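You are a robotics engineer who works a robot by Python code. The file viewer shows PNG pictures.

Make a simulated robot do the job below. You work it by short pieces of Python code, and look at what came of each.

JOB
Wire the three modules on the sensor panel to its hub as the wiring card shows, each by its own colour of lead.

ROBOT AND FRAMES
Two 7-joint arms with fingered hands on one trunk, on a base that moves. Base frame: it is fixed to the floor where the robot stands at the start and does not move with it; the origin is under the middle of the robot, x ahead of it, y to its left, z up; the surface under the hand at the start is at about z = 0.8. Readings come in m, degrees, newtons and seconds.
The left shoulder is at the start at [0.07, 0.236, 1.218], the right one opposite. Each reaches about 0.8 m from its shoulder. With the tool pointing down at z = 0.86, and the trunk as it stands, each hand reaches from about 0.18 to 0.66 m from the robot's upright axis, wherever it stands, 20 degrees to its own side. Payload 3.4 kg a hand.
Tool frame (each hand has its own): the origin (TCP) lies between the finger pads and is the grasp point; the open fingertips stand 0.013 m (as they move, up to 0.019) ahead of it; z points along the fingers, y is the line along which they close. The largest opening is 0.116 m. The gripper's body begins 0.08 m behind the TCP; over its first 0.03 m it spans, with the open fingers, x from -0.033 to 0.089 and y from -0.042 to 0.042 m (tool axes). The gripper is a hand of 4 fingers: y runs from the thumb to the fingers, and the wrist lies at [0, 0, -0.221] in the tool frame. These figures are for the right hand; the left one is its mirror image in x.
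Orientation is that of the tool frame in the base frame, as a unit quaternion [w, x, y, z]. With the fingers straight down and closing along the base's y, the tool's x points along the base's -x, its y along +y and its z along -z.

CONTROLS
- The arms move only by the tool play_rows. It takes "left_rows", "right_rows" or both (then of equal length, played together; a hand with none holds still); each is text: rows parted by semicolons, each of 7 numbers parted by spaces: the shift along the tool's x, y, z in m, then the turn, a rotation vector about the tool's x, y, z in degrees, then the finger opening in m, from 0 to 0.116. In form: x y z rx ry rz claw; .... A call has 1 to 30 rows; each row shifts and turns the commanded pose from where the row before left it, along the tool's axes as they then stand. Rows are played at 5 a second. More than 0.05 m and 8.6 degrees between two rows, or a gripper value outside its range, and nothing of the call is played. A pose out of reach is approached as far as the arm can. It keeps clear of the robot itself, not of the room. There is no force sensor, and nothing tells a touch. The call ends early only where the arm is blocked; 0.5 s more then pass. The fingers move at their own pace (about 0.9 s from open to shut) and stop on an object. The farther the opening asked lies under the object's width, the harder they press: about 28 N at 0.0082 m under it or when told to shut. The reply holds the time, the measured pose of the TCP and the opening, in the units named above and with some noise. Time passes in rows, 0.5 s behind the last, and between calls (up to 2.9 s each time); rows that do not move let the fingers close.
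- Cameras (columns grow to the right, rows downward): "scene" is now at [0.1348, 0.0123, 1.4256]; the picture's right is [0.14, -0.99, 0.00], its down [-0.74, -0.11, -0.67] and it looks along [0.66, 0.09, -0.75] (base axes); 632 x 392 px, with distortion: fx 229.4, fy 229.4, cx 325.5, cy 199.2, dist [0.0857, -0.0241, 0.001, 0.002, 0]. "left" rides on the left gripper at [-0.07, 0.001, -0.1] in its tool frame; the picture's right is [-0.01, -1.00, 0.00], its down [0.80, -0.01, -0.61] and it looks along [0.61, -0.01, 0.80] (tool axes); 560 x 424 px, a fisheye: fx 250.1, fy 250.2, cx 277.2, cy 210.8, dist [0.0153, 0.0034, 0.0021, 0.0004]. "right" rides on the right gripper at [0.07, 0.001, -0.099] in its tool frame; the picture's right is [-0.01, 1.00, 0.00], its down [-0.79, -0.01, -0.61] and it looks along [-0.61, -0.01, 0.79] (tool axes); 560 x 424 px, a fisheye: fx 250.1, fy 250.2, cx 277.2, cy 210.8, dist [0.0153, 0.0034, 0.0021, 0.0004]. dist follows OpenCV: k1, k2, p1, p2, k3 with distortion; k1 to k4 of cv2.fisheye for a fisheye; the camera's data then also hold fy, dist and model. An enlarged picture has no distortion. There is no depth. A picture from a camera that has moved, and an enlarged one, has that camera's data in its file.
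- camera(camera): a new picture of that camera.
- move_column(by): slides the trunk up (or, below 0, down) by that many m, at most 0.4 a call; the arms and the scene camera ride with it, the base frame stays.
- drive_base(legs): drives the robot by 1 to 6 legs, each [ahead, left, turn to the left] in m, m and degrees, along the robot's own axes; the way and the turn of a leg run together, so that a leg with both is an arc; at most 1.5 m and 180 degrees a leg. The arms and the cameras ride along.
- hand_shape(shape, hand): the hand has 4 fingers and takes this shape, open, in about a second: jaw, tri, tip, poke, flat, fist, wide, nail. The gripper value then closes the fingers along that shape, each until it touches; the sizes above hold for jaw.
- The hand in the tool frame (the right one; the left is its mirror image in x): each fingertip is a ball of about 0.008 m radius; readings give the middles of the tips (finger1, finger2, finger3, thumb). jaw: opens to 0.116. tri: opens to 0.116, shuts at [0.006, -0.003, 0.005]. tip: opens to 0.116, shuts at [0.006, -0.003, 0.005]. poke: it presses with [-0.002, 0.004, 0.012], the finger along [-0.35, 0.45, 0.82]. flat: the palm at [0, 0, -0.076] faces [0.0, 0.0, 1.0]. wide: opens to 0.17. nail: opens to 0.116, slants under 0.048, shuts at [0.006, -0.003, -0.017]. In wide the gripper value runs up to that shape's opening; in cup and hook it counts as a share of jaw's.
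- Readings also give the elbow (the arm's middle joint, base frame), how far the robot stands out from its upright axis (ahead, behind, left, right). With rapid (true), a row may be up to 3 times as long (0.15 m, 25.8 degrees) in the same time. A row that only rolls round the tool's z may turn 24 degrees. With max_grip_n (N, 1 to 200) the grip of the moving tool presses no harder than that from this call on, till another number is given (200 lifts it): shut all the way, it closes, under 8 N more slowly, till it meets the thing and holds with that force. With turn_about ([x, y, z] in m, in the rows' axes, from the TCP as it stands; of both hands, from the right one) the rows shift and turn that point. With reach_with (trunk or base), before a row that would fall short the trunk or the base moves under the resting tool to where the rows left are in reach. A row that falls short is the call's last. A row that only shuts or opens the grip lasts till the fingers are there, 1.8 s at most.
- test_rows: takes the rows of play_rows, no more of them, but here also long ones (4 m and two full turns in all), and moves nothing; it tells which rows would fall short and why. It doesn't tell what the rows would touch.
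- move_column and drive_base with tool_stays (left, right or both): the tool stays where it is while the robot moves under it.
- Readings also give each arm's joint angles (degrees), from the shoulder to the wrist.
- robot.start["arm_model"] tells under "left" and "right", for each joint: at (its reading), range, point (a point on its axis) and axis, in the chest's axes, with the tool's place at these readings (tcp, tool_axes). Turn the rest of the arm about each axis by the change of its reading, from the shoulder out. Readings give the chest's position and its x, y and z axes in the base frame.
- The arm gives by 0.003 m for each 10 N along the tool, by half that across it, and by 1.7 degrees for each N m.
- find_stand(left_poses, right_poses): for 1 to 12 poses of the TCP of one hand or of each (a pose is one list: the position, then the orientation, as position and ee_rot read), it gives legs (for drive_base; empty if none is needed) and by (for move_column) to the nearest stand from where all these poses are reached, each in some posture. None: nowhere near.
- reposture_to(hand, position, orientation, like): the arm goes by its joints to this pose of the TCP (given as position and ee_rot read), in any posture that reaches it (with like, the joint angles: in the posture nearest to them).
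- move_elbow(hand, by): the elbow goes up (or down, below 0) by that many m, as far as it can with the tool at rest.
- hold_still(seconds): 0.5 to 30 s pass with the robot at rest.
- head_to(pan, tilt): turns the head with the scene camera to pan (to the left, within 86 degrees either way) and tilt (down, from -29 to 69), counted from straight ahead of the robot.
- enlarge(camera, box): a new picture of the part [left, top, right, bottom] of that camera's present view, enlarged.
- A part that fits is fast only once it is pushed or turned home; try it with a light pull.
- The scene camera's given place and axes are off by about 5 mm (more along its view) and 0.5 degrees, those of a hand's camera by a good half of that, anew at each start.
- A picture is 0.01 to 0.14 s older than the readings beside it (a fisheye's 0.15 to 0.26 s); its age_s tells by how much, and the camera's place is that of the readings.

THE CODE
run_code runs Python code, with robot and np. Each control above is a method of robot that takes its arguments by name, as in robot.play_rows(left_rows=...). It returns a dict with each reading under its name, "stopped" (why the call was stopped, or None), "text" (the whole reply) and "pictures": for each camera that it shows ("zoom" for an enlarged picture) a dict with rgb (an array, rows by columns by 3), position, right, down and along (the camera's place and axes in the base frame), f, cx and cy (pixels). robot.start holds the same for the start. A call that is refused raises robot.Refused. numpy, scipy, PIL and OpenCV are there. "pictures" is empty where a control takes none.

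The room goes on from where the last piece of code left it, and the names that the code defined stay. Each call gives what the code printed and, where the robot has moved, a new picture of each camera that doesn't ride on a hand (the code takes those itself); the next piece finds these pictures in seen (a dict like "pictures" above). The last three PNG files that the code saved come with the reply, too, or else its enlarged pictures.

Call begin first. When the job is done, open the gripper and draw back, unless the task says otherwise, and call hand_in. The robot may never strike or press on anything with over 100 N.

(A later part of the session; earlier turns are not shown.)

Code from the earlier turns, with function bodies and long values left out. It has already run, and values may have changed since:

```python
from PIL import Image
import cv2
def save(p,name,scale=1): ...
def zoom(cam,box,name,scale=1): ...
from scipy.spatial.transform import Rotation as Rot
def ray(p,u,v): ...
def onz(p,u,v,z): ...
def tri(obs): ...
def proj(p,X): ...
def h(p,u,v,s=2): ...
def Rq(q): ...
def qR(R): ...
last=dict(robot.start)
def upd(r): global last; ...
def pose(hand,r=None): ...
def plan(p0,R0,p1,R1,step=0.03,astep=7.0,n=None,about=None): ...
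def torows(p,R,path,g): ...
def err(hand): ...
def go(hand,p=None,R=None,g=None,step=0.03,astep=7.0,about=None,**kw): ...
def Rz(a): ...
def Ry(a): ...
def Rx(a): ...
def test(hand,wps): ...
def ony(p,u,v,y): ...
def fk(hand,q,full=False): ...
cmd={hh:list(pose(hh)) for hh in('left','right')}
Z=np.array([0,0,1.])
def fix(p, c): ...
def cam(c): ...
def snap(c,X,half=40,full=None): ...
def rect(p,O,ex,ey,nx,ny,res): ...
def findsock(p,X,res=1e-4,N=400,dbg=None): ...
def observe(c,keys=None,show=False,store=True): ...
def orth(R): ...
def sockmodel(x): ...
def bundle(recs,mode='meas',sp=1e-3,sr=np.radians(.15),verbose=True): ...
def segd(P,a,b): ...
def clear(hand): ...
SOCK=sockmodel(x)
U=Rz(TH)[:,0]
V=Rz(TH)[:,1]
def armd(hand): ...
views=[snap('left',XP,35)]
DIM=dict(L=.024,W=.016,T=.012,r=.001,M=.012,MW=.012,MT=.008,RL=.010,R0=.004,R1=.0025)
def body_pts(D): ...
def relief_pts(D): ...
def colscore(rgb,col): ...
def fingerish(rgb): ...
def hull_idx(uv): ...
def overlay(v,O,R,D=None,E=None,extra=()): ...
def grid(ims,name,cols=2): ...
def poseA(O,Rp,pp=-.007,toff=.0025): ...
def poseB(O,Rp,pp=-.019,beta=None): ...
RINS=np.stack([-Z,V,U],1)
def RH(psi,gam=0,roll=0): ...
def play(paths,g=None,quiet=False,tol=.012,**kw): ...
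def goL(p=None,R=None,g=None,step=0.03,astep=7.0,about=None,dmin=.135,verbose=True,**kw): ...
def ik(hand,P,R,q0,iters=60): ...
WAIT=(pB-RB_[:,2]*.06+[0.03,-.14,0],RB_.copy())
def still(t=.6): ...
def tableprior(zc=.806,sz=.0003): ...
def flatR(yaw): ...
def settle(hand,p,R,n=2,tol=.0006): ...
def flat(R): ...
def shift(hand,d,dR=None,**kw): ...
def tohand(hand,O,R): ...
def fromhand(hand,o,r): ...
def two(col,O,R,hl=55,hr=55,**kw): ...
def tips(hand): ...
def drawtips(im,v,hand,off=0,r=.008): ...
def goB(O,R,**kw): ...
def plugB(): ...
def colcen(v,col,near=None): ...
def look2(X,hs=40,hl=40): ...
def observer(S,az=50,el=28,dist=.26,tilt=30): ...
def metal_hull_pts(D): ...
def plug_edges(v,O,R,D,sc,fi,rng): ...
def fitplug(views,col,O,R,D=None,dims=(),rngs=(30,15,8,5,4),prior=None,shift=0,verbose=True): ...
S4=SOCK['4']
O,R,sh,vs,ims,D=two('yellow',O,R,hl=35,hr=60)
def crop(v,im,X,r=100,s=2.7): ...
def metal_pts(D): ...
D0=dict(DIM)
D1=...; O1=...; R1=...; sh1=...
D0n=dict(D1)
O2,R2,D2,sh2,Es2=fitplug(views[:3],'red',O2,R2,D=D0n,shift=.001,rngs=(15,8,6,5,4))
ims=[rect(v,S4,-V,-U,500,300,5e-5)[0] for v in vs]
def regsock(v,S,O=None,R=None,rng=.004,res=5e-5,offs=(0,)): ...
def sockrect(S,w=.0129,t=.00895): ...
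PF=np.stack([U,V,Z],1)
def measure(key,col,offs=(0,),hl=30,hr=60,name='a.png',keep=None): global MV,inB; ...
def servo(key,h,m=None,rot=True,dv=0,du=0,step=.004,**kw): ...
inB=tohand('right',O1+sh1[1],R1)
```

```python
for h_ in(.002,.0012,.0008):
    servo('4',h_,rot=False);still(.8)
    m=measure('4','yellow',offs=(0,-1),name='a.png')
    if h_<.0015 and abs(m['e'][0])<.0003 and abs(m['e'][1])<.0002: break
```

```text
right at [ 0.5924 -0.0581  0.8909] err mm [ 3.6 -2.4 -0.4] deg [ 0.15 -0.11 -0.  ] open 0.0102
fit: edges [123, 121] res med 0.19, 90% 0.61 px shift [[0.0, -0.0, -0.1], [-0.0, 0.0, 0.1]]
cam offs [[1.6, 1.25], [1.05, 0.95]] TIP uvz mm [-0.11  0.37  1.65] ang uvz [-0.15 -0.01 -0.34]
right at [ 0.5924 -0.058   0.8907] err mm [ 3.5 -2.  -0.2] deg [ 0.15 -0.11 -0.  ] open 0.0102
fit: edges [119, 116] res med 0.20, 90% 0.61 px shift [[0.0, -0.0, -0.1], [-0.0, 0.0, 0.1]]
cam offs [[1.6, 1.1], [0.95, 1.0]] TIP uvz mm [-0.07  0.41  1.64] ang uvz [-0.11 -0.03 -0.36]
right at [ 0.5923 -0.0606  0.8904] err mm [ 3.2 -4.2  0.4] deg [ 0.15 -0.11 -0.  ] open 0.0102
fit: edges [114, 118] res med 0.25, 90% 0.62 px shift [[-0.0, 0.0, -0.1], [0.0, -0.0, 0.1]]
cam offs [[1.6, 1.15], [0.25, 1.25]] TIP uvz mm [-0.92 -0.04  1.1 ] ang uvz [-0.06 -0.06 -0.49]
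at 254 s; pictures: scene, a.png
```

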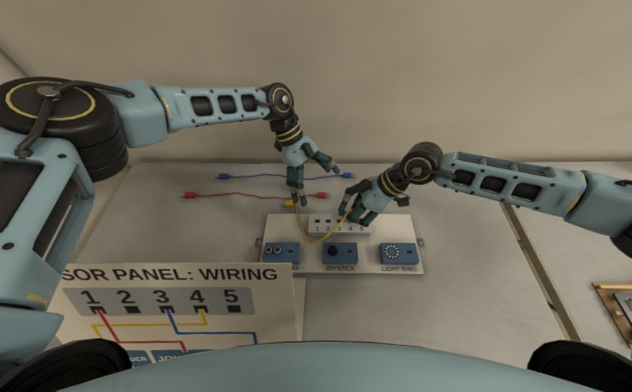

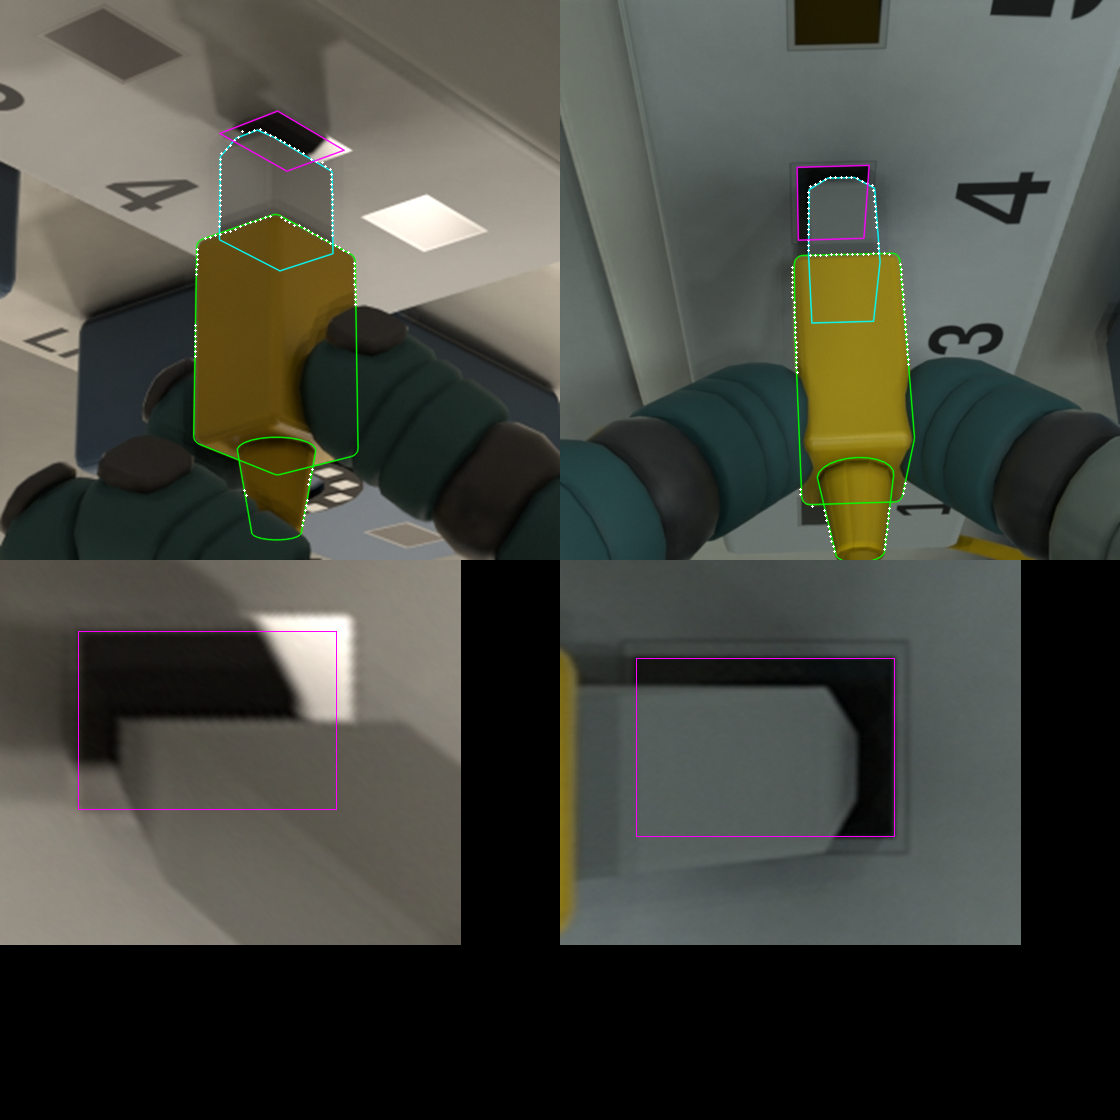

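```python
shift('right',U*.0006-Z*.004,step=.001);still(.8)
DIM['nometal']=1
ofL=m['of'][0]
m=measure('4','yellow',offs=(0,-1),name='a.png',keep=[ofL,None]);print(last['right_fingertips'],inB[0])
```

```text
right at [ 0.5923 -0.0598  0.8868] err mm [ 2.6 -3.5  0.8] deg [ 0.05 -0.17 -0.1 ] open 0.0102
fit: edges [61, 87] res med 0.25, 90% 0.87 px shift [[-0.0, -0.0, 0.0], [0.0, 0.0, -0.0]]
cam offs [[1.6, 1.15], [0.15, -0.2]] TIP uvz mm [-0.05  0.08 -3.09] ang uvz [ 0.19 -0.73 -0.81]
[[0.0194, 0.0125, 0.0039], [-0.0188, 0.0054, 0.0021], [-0.019, -0.0052, 0.0007], [0.0177, -0.0115, 0.0023]] [0.0277 0.0003 0.0227]
at 256 s; pictures: scene, a.png
```

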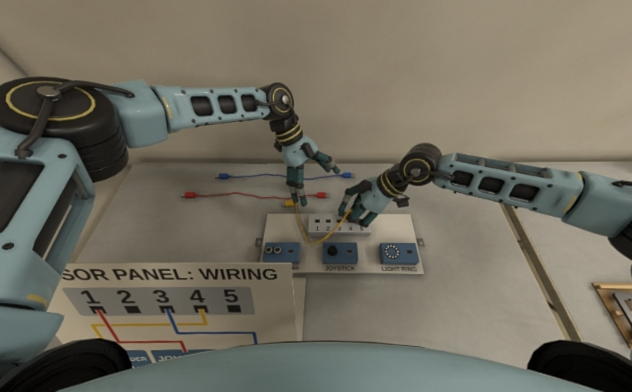

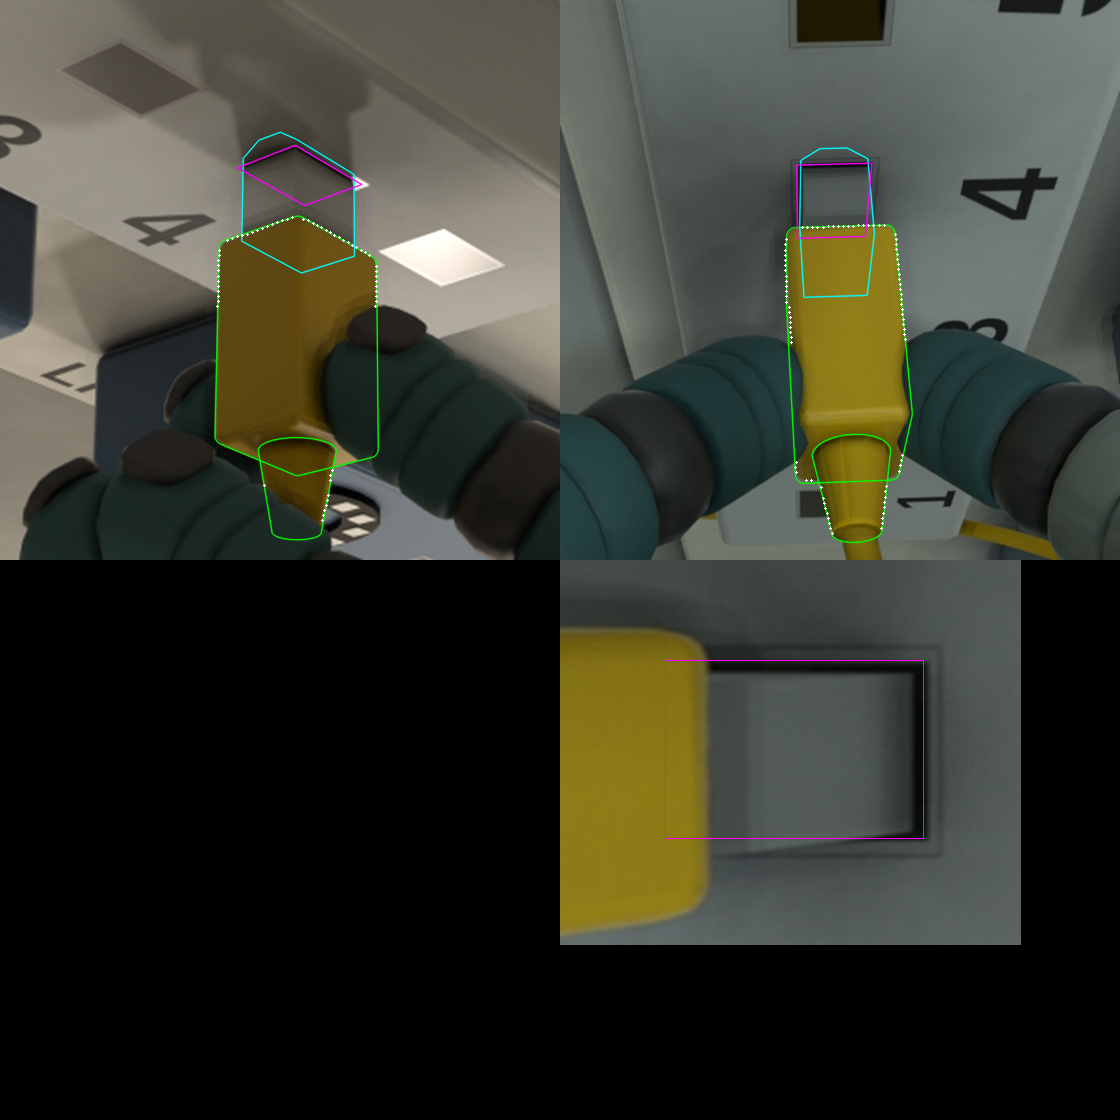

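```python
ofR=m['of'][1]
for dz in(.003,.003,.002,.002):
    shift('right',-Z*dz,step=.001);still(.6)
    m=measure('4','yellow',offs=(-1,),name='a.png',keep=[ofL,None]);print('   cmd z',cmd['right'][0][2].round(4),last['right_fingertips'][0],last['right_fingertips'][3],inB[0])
```

```text
right at [ 0.592  -0.0584  0.8852] err mm [ 2.3 -2.1  2.2] deg [-0.1  -0.23  0.06] open 0.0103
fit: edges [62, 85] res med 0.32, 90% 0.68 px shift [[-0.1, -0.0, 0.1], [0.1, 0.0, -0.1]]
cam offs [[1.6, 1.15], [1.1, -1.1]] TIP uvz mm [ 0.    0.15 -4.47] ang uvz [ 1.37 -0.58 -0.73]
   cmd z 0.883 [0.0194, 0.0125, 0.0039] [0.0182, -0.01, 0.0034] [ 0.0292 -0.0011  0.0214]
right at [ 0.5908 -0.0589  0.8821] err mm [ 1.1 -2.6  2.1] deg [-0.1  -0.23  0.06] open 0.0103
fit: edges [66, 82] res med 0.25, 90% 0.99 px shift [[0.0, -0.1, 0.0], [-0.0, 0.1, -0.0]]
cam offs [[1.6, 1.15], [0.45, 1.25]] TIP uvz mm [-0.2  -0.19 -6.79] ang uvz [-0.71 -1.15  0.31]
   cmd z 0.88 [0.0194, 0.0125, 0.0039] [0.0182, -0.01, 0.0034] [ 0.0267 -0.0013  0.0223]
right at [ 0.592  -0.0587  0.8808] err mm [ 2.3 -2.4  2.8] deg [-0.02 -0.25 -0.12] open 0.0103
fit: edges [66, 85] res med 0.23, 90% 1.06 px shift [[0.0, -0.1, 0.0], [-0.0, 0.1, -0.0]]
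cam offs [[1.6, 1.15], [0.35, 0.45]] TIP uvz mm [-0.2  -0.22 -7.42] ang uvz [-1.09 -1.85  0.58]
   cmd z 0.878 [0.0194, 0.0125, 0.0039] [0.0182, -0.01, 0.0034] [0.0269 0.0004 0.0212]
right at [ 0.5914 -0.0608  0.8808] err mm [ 1.7 -4.5  4.8] deg [-0.02 -0.25 -0.12] open 0.0103
fit: edges [69, 79] res med 0.23, 90% 0.93 px shift [[0.1, -0.1, 0.0], [-0.1, 0.1, -0.0]]
cam offs [[1.6, 1.15], [0.1, -1.0]] TIP uvz mm [-0.23 -0.07 -8.41] ang uvz [ 0.05 -1.85  0.62]
   cmd z 0.876 [0.0194, 0.0125, 0.0039] [0.0182, -0.01, 0.0034] [ 0.0271 -0.0002  0.0223]
at 262 s; pictures: scene, a.png
```

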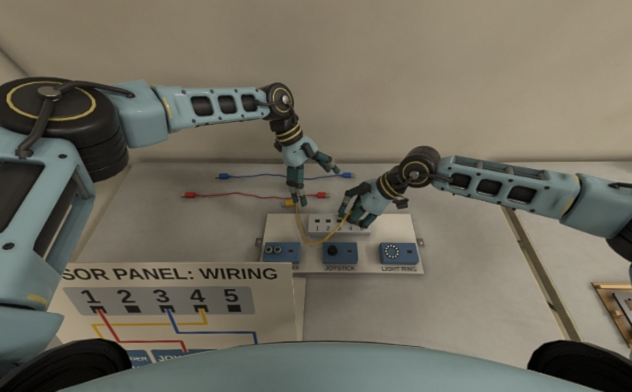

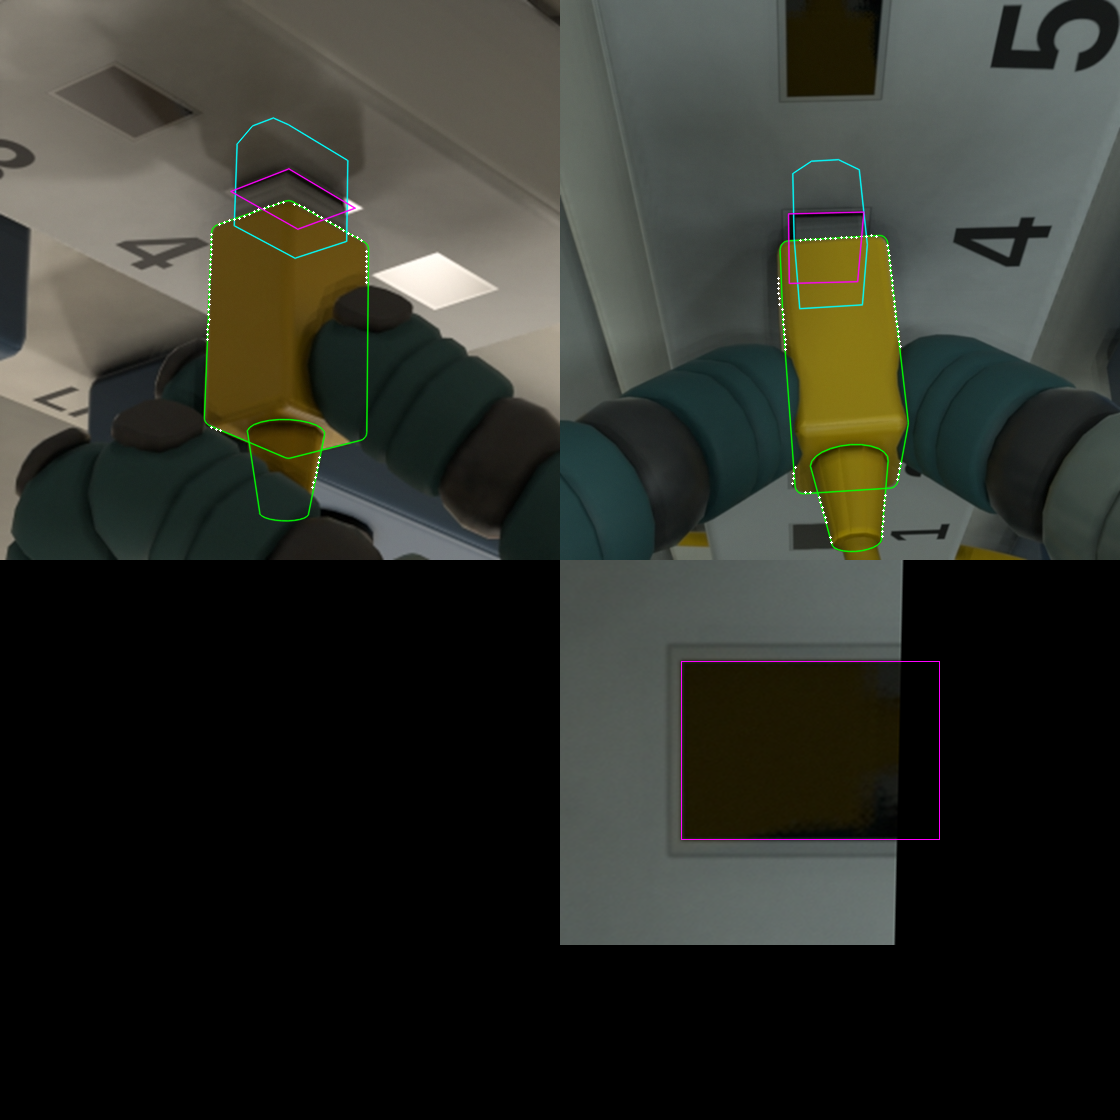

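```python
def push(key,col,dz,offs,keep,gain=1.):
    a=np.radians(MV['ang']);lat=(-U*a[1]+V*a[0])*.028*gain
    shift('right',-Z*dz+lat,step=.001);still(.6)
    m=measure(key,col,offs=offs,name='a.png',keep=keep);print('   cmd z',cmd['right'][0][2].round(4),last['right_fingertips'][0],last['right_fingertips'][3],inB[0]);return m
for dz in(.0015,.002,.002):
    m=push('4','yellow',dz,(-1,),[ofL,None])
    if m['e'][2]<-.0122: break
```

```text
right at [ 0.5925 -0.0604  0.8766] err mm [ 2.  -4.2  2.1] deg [-0.19 -0.11 -0.07] open 0.0103
fit: edges [52, 62] res med 0.24, 90% 0.74 px shift [[-0.0, -0.1, 0.0], [0.0, 0.1, -0.0]]
cam offs [[1.6, 1.15], [0.85, -0.55]] TIP uvz mm [  0.05   0.16 -11.31] ang uvz [ 0.54 -0.98 -0.69]
   cmd z 0.8745 [0.0194, 0.0125, 0.0039] [0.0182, -0.01, 0.0034] [ 0.0262 -0.0006  0.0214]
right at [ 0.5918 -0.059   0.8757] err mm [ 0.8 -3.1  3.2] deg [-0.14 -0.01 -0.13] open 0.0103
fit: edges [44, 73] res med 0.23, 90% 0.90 px shift [[-0.1, 0.0, -0.0], [0.1, -0.0, 0.0]]
cam offs [[1.6, 1.15], [0.55, 0.5]] TIP uvz mm [ -0.12   1.02 -13.05] ang uvz [ 0.72 -0.55 -1.55]
   cmd z 0.8725 [0.0194, 0.0125, 0.0039] [0.0182, -0.01, 0.0034] [ 0.0263 -0.0008  0.0221]
at 264 s; pictures: scene, a.png
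```

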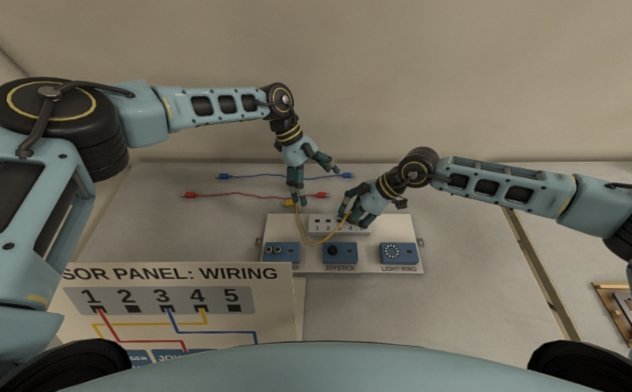

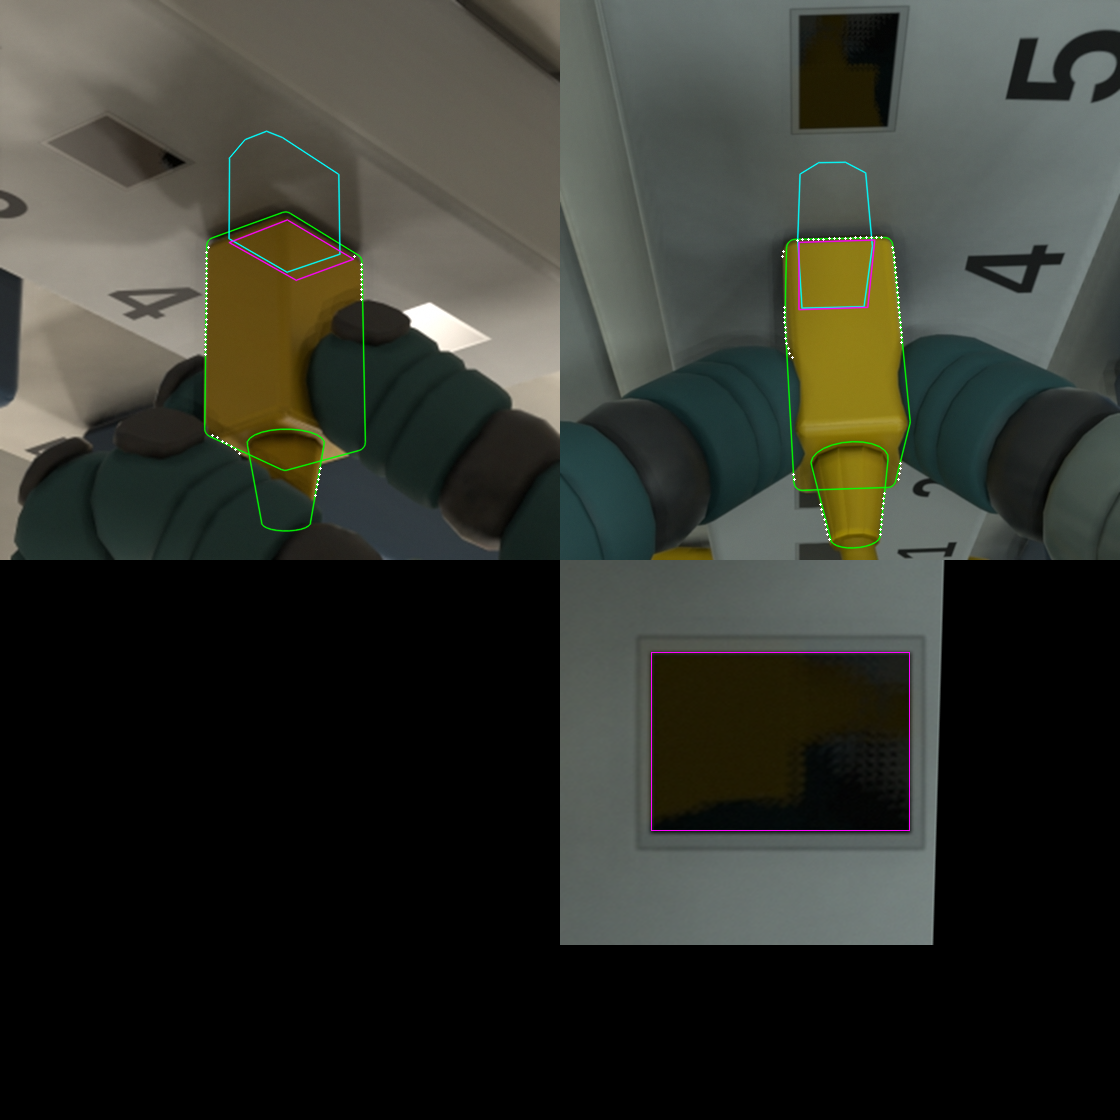

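```python
def side(key,half=16):
    v=snap('left',SOCK[key]+Z*.008,half);return v
def sideim(key,off=0):
    v=side(key);im=v['rgb'].copy();return im
ims=[sideim('4')]
shift('right',-Z*.0025,step=.001);still(.6);ims.append(sideim('4'))
shift('right',Z*.0075,step=.0015);still(.6);ims.append(sideim('4'))
shift('right',Z*.0015,step=.001);still(.6);ims.append(sideim('4'))
grid(ims,'b.png')
m=measure('4','yellow',offs=(-1,),name='a.png',keep=[ofL,None])
```

```text
right at [ 0.593  -0.0589  0.8745] err mm [ 2.  -3.   4.5] deg [-0.11 -0.03 -0.05] open 0.0103
right at [ 0.5917 -0.0591  0.8759] err mm [ 0.7 -3.2 -1.6] deg [-0.12  0.13 -0.  ] open 0.0102
right at [ 0.592  -0.0584  0.8759] err mm [ 1.  -2.5 -3.1] deg [0.14 0.05 0.05] open 0.0101
fit: edges [44, 69] res med 0.21, 90% 0.99 px shift [[-0.1, 0.0, 0.0], [0.1, -0.0, -0.0]]
cam offs [[1.6, 1.15], [0.7, 0.3]] TIP uvz mm [ -0.48   2.08 -14.1 ] ang uvz [-0.33 -0.75 -0.75]
at 269 s; pictures: scene, b.png, a.png
```

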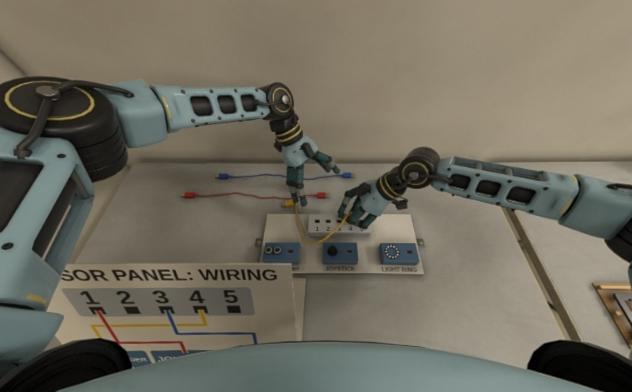

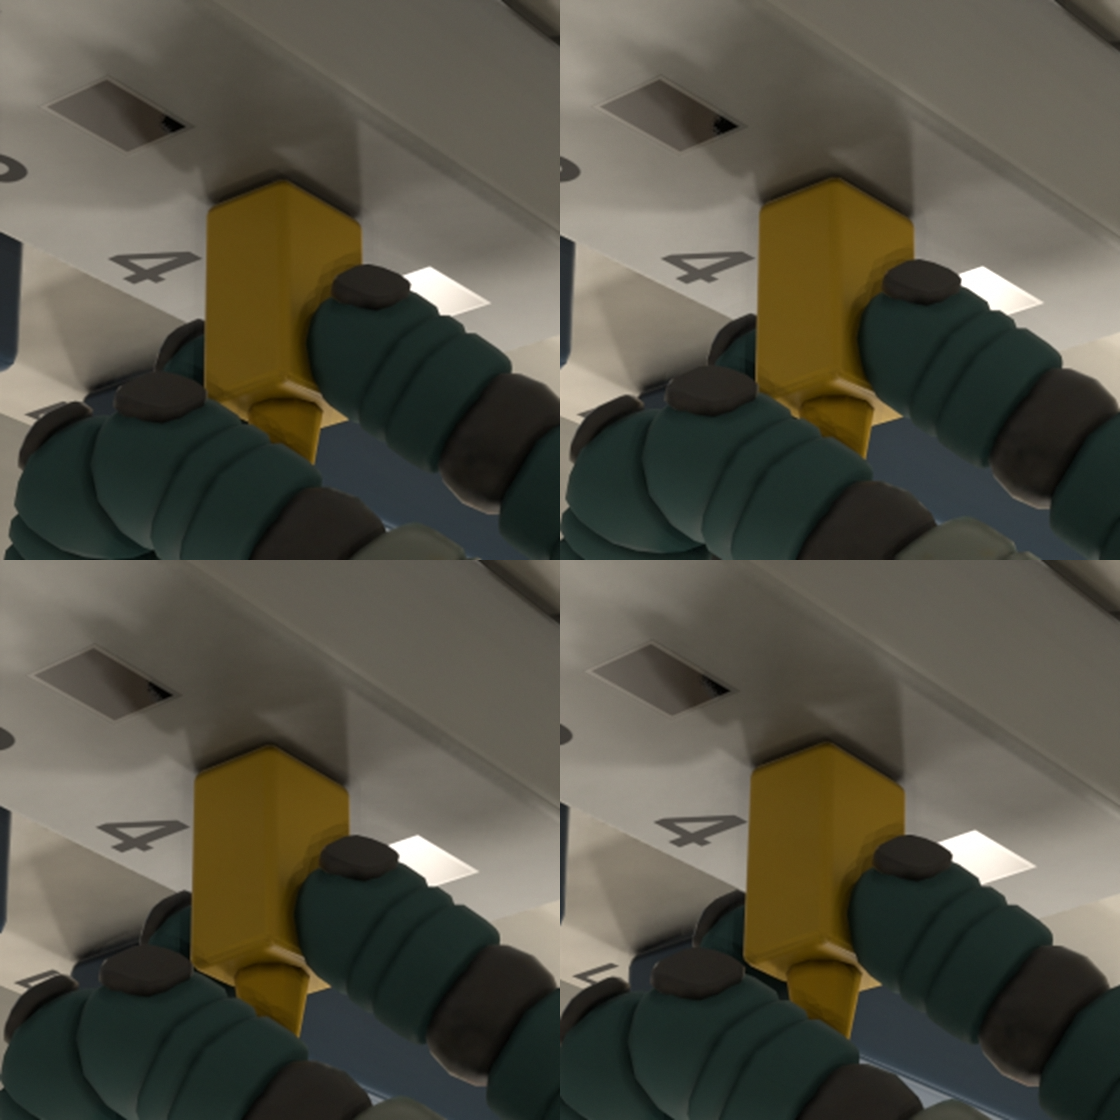

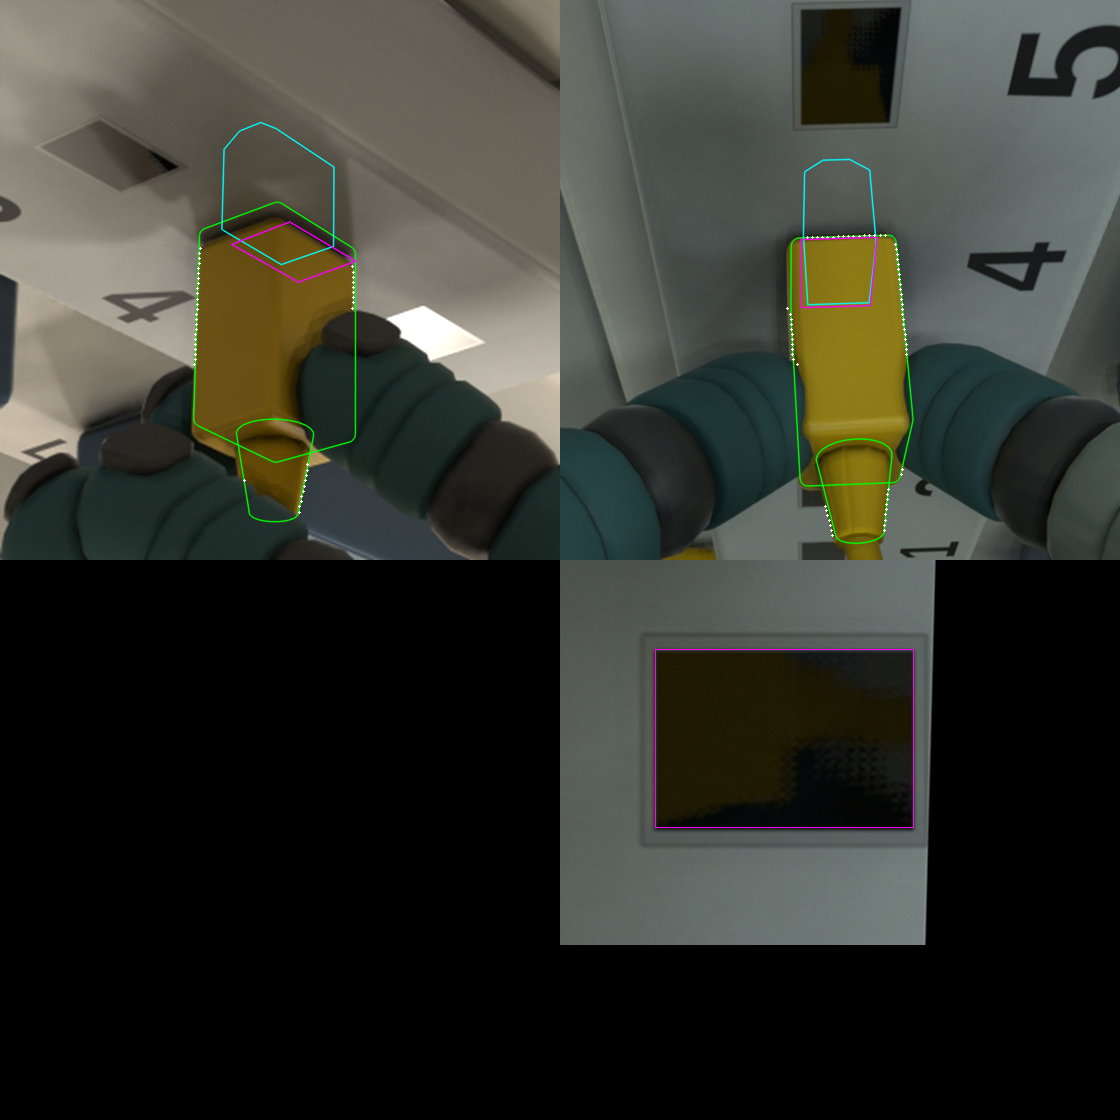

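```python
shift('right',-Z*.003,step=.0015)
go('right',g=.036);
def backoff(d,step=.012): return go('right',cmd['right'][0]-cmd['right'][1][:,2]*d,step=step)
backoff(.03,.008);still();ims=[cam('left')['rgb'],cam('right')['rgb']]
backoff(.06);still();ims+=[cam('left')['rgb'],cam('right')['rgb']]
grid(ims,'a.png');Image.fromarray(sideim('4')).save('b.png')
```

```text
right at [ 0.592  -0.0583  0.8754] err mm [ 1.  -2.4 -0.6] deg [ 0.22 -0.03  0.02] open 0.0102
right at [ 0.5925 -0.0581  0.8767] err mm [ 1.5 -2.2  0.7] deg [ 0.05 -0.17 -0.1 ] open 0.0373
right at [ 0.5962 -0.0738  0.9012] err mm [ 1.9 -1.3  0.4] deg [-0.03 -0.1  -0.08] open 0.0367
right at [ 0.6028 -0.1064  0.9494] err mm [ 1.8 -0.6 -0.8] deg [-0.1  -0.17  0.41] open 0.0367
at 275 s; pictures: scene, a.png, b.png
```

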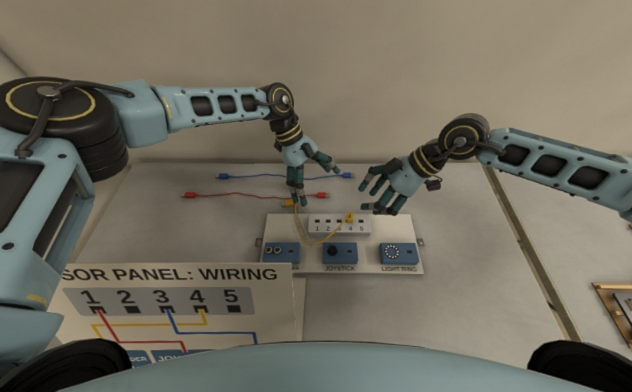

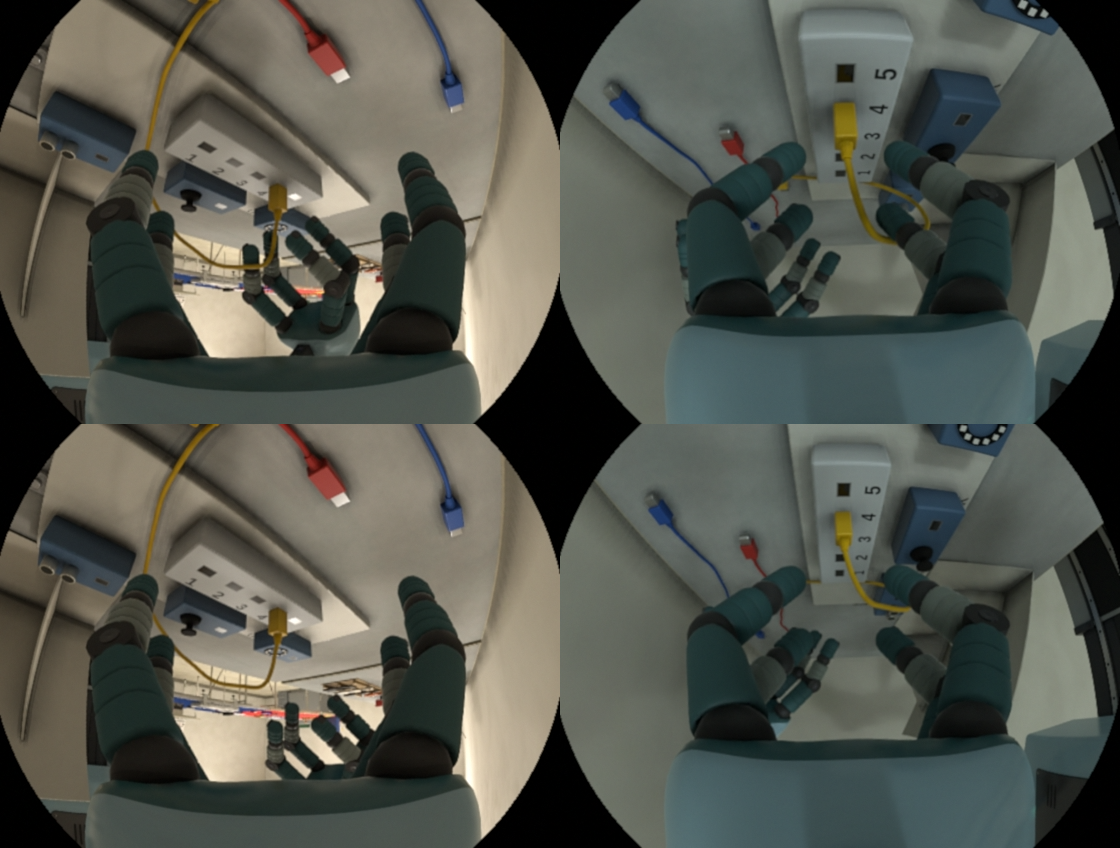

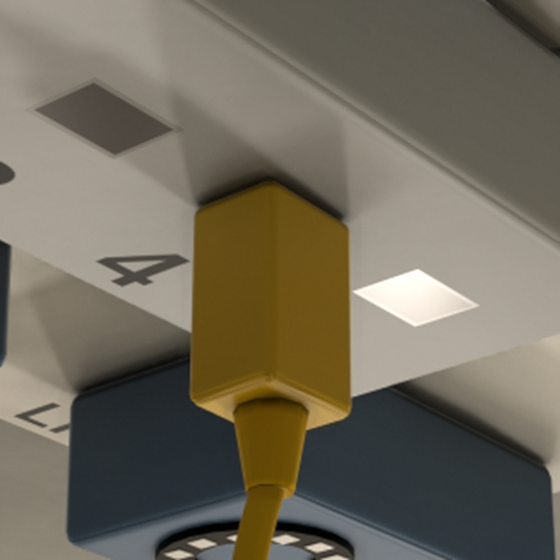

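```python
DIM.pop('nometal')
go('right',[.64,-.2,1.03]);go('right',*WAIT,g=.036)
goL(cmd['left'][0]+[0,.03,.05],dmin=.15)
def hoverA(X,yaw,hgt=.07,g=.026):
    p_,R_=poseA(np.array(X,float),Rz(yaw));goL(p_+[0,0,hgt],R_,g=g,dmin=.15);still()
def findflat(col,X,yaw,half=50,zc=.806):
    v=snap('left',np.array(X,float),half)
    c=onz(v,*colcen(v,col),zc+.002);c[2]=zc;Rp=Rz(yaw)
    D=dict(DIM,nometal=1)
    O,R,_,_,Es=fitplug([v],col,c+Rp[:,0]*.013,Rp,D=D,prior=tableprior(zc,.001),rngs=(40,30,20,10,6,4))
    print('plug',O,'yaw %.1f'%np.degrees(np.arctan2(R[1,0],R[0,0])),'tilt',R[2,:2]);return O,R,overlay(v,O,R,E=Es[0])
hoverA([.655,.12,.806],97)
O,R,im=findflat('yellow',[.655,.105,.806],97);Image.fromarray(im).save('a.png');save(cam('left'),'b.png',2)
```

```text
right at [ 0.6423 -0.2025  1.0297] err mm [ 2.3 -2.5 -0.3] deg [ 0.08 -0.13  0.34] open 0.0367
right at [ 0.6819 -0.1796  1.0897] err mm [ 1.4 -3.3 -0.9] deg [ 0.07 -0.04  0.05] open 0.0367
left at [0.6536 0.061  0.9619] err mm [-3.1  0.4 -1.3] deg [-0.03  0.02  0.38] open 0.1157
  min card dist 0.191 [109.6, 17.5, -135.2, 73.4, -23.7, 65.2, -15.6]
left at [0.6531 0.1317 0.8843] err mm [-0.4 -0.2  0.8] deg [-0.31 -0.18  0.13] open 0.0247
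  min card dist 0.186 [107.1, 22.1, -134.1, 89.9, -70.6, 53.7, 55.1]
fit: edges [84] res med 0.27, 90% 0.73 px 
plug [0.643  0.1294 0.8076] yaw 107.7 tilt [-0.0036  0.0009]
at 286 s; pictures: scene, a.png, b.png
```

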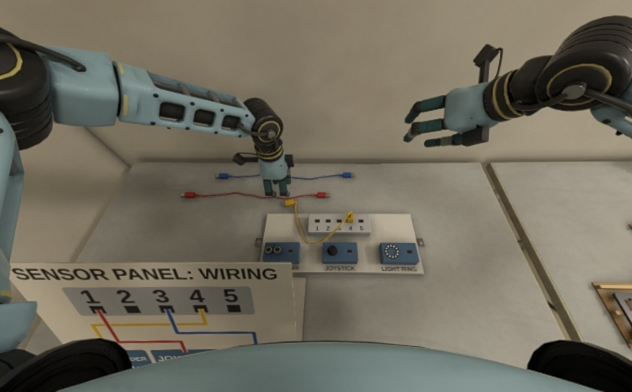

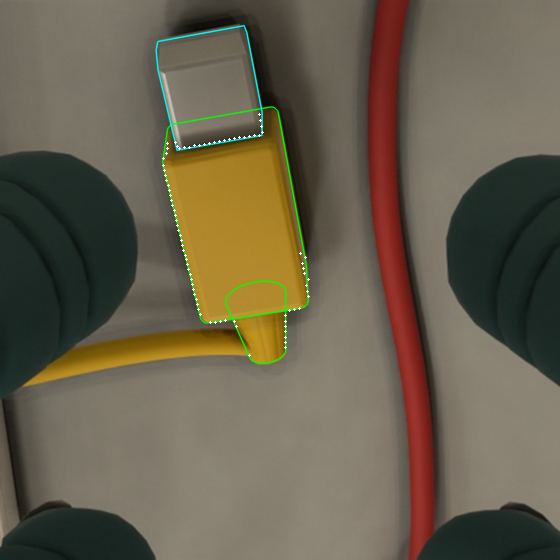

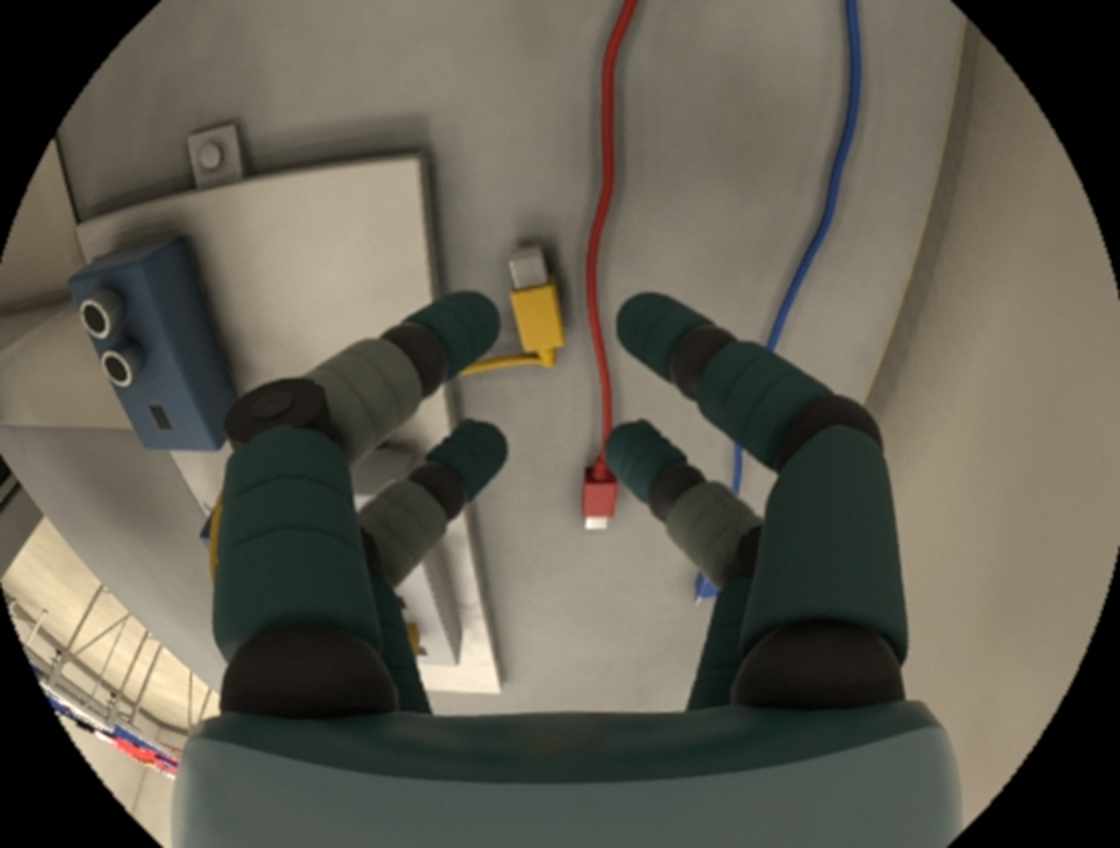

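```python
F=cam('left');pin=O-R[:,0]*.007
for uv in((420,160),(428,260),(497,690)): print('panel edge',(onz(*h(F,*uv),.807)-pin)@PF*1000)
for uv in((606,190),(592,260),(596,320),(603,370)): print('red',(onz(*h(F,*uv),.802)-pin)@PF*1000)
p_,R_=poseA(np.r_[pin[:2],.806],Rz(100),pp=0,toff=.003)
goL(p_+[0,0,.02]-U*.001,R_,step=.015,g=.023,dmin=.15);settle('left',p_+[0,0,.02]-U*.001,R_);still()
O,R,im=findflat('yellow',pin,107,half=70);v=snap('left',pin,70);im=overlay(v,O,R);drawtips(im,v,'left');Image.fromarray(im).resize((1120,1120)).save('a.png');print(tohand('left',O,R))
```

```text
panel edge [-38.8598  53.8037  -0.5959]
panel edge [-39.4413  16.6547  -0.5959]
panel edge [ -42.976  -366.1189   -0.5959]
red [24.7267 40.8001 -5.5959]
red [20.7627 13.929  -5.5959]
red [ 23.3977 -11.2244  -5.5959]
red [ 27.5422 -34.6206  -5.5959]
left at [0.6381 0.1408 0.8369] err mm [-2.8 -0.6  2.9] deg [-0.01  0.16 -0.1 ] open 0.0227
  min card dist 0.161 [95.2, 26.5, -127.2, 88.4, -83.1, 55.4, 60.7]
left settled [1.1 0.3 0.9] [ 0.01 -0.16 -0.02]
fit: edges [72] res med 0.16, 90% 0.68 px 
plug [0.6438 0.1301 0.8077] yaw 107.8 tilt [-0.0019 -0.0025]
(array([0.0116, 0.0003, 0.0273]), array([[-0.9907,  0.1362, -0.0013],
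       [ 0.1362,  0.9907, -0.0001],
       [ 0.0013, -0.0003, -1.    ]]))
at 289 s; pictures: scene, a.png
```

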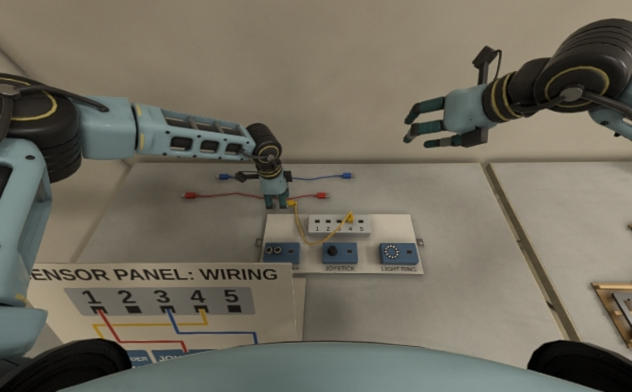

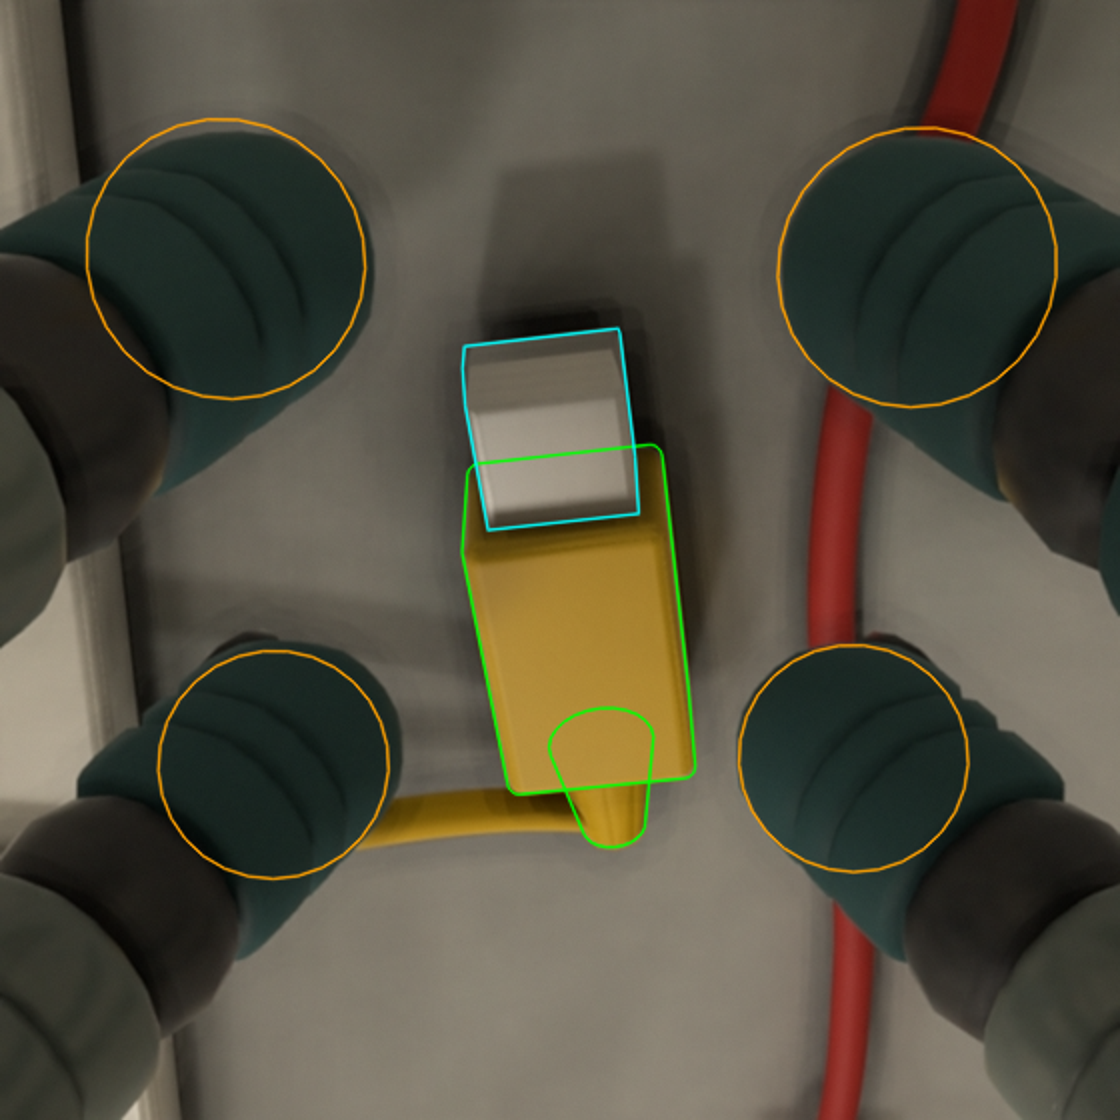

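```python
p_,R_=poseA(O,flat(R),toff=.0015);p_=p_-U*.0015
shift('left',p_-pose('left')[0]+[0,0,.014],R_@pose('left')[1].T,step=.006,astep=3);settle('left',p_+[0,0,.014],R_)
shift('left',[0,0,-.014],step=.004);still();v0=snap('left',pin,70);print(pose('left')[0]-p_)
go('left',g=.006,max_grip_n=15);print(last['left_fingertips'])
still();inA=tohand('left',O,R);v1=snap('left',pin,70)
shift('left',[0,0,.025],step=.008);still();print(last['left_fingertips'],last['left_gripper_width'])
def measA(col):
    global inA
    O,R=fromhand('left',*inA);v=snap('left',O-R[:,0]*.01,55)
    O,R,_,_,Es=fitplug([v],col,O,R,rngs=(30,20,10,6,4));inA=tohand('left',O,R);print('inA',*inA);return overlay(v,O,R,E=Es[0])
grid([v0['rgb'],v1['rgb'],measA('yellow'),cam('left')['rgb']],'a.png')
```

```text
left at [0.6389 0.1413 0.8286] err mm [-1.5  0.3  1.3] deg [-0.    0.01  0.12] open 0.0227
left settled [ 0.3 -0.   0.4] [-0.16 -0.03 -0.15]
left at [0.6385 0.1407 0.8149] err mm [-1.9 -0.3  1.6] deg [-0.07 -0.08  0.12] open 0.0227
[ 0.0001 -0.0005  0.0006]
left at [0.6384 0.1404 0.8139] err mm [-2.  -0.6  0.6] deg [0.07 0.1  0.12] open 0.0118
[[-0.0199, 0.004, 0.0001], [0.0196, 0.0127, 0.0039], [0.0188, -0.013, 0.0037], [-0.0191, -0.0068, 0.0007]]
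left at [0.6384 0.1411 0.8373] err mm [-2.   0.1 -1. ] deg [0.07 0.1  0.12] open 0.0118
[[-0.0199, 0.004, 0.0001], [0.0196, 0.0127, 0.0039], [0.0188, -0.013, 0.0037], [-0.0191, -0.0068, 0.0007]] 0.0118
fit: edges [112] res med 0.18, 90% 0.79 px 
inA [0.0123 0.001  0.0063] [[-0.9991  0.0425  0.0051]
 [ 0.0426  0.9991  0.0091]
 [-0.0047  0.0093 -0.9999]]
at 299 s; pictures: scene, a.png
```

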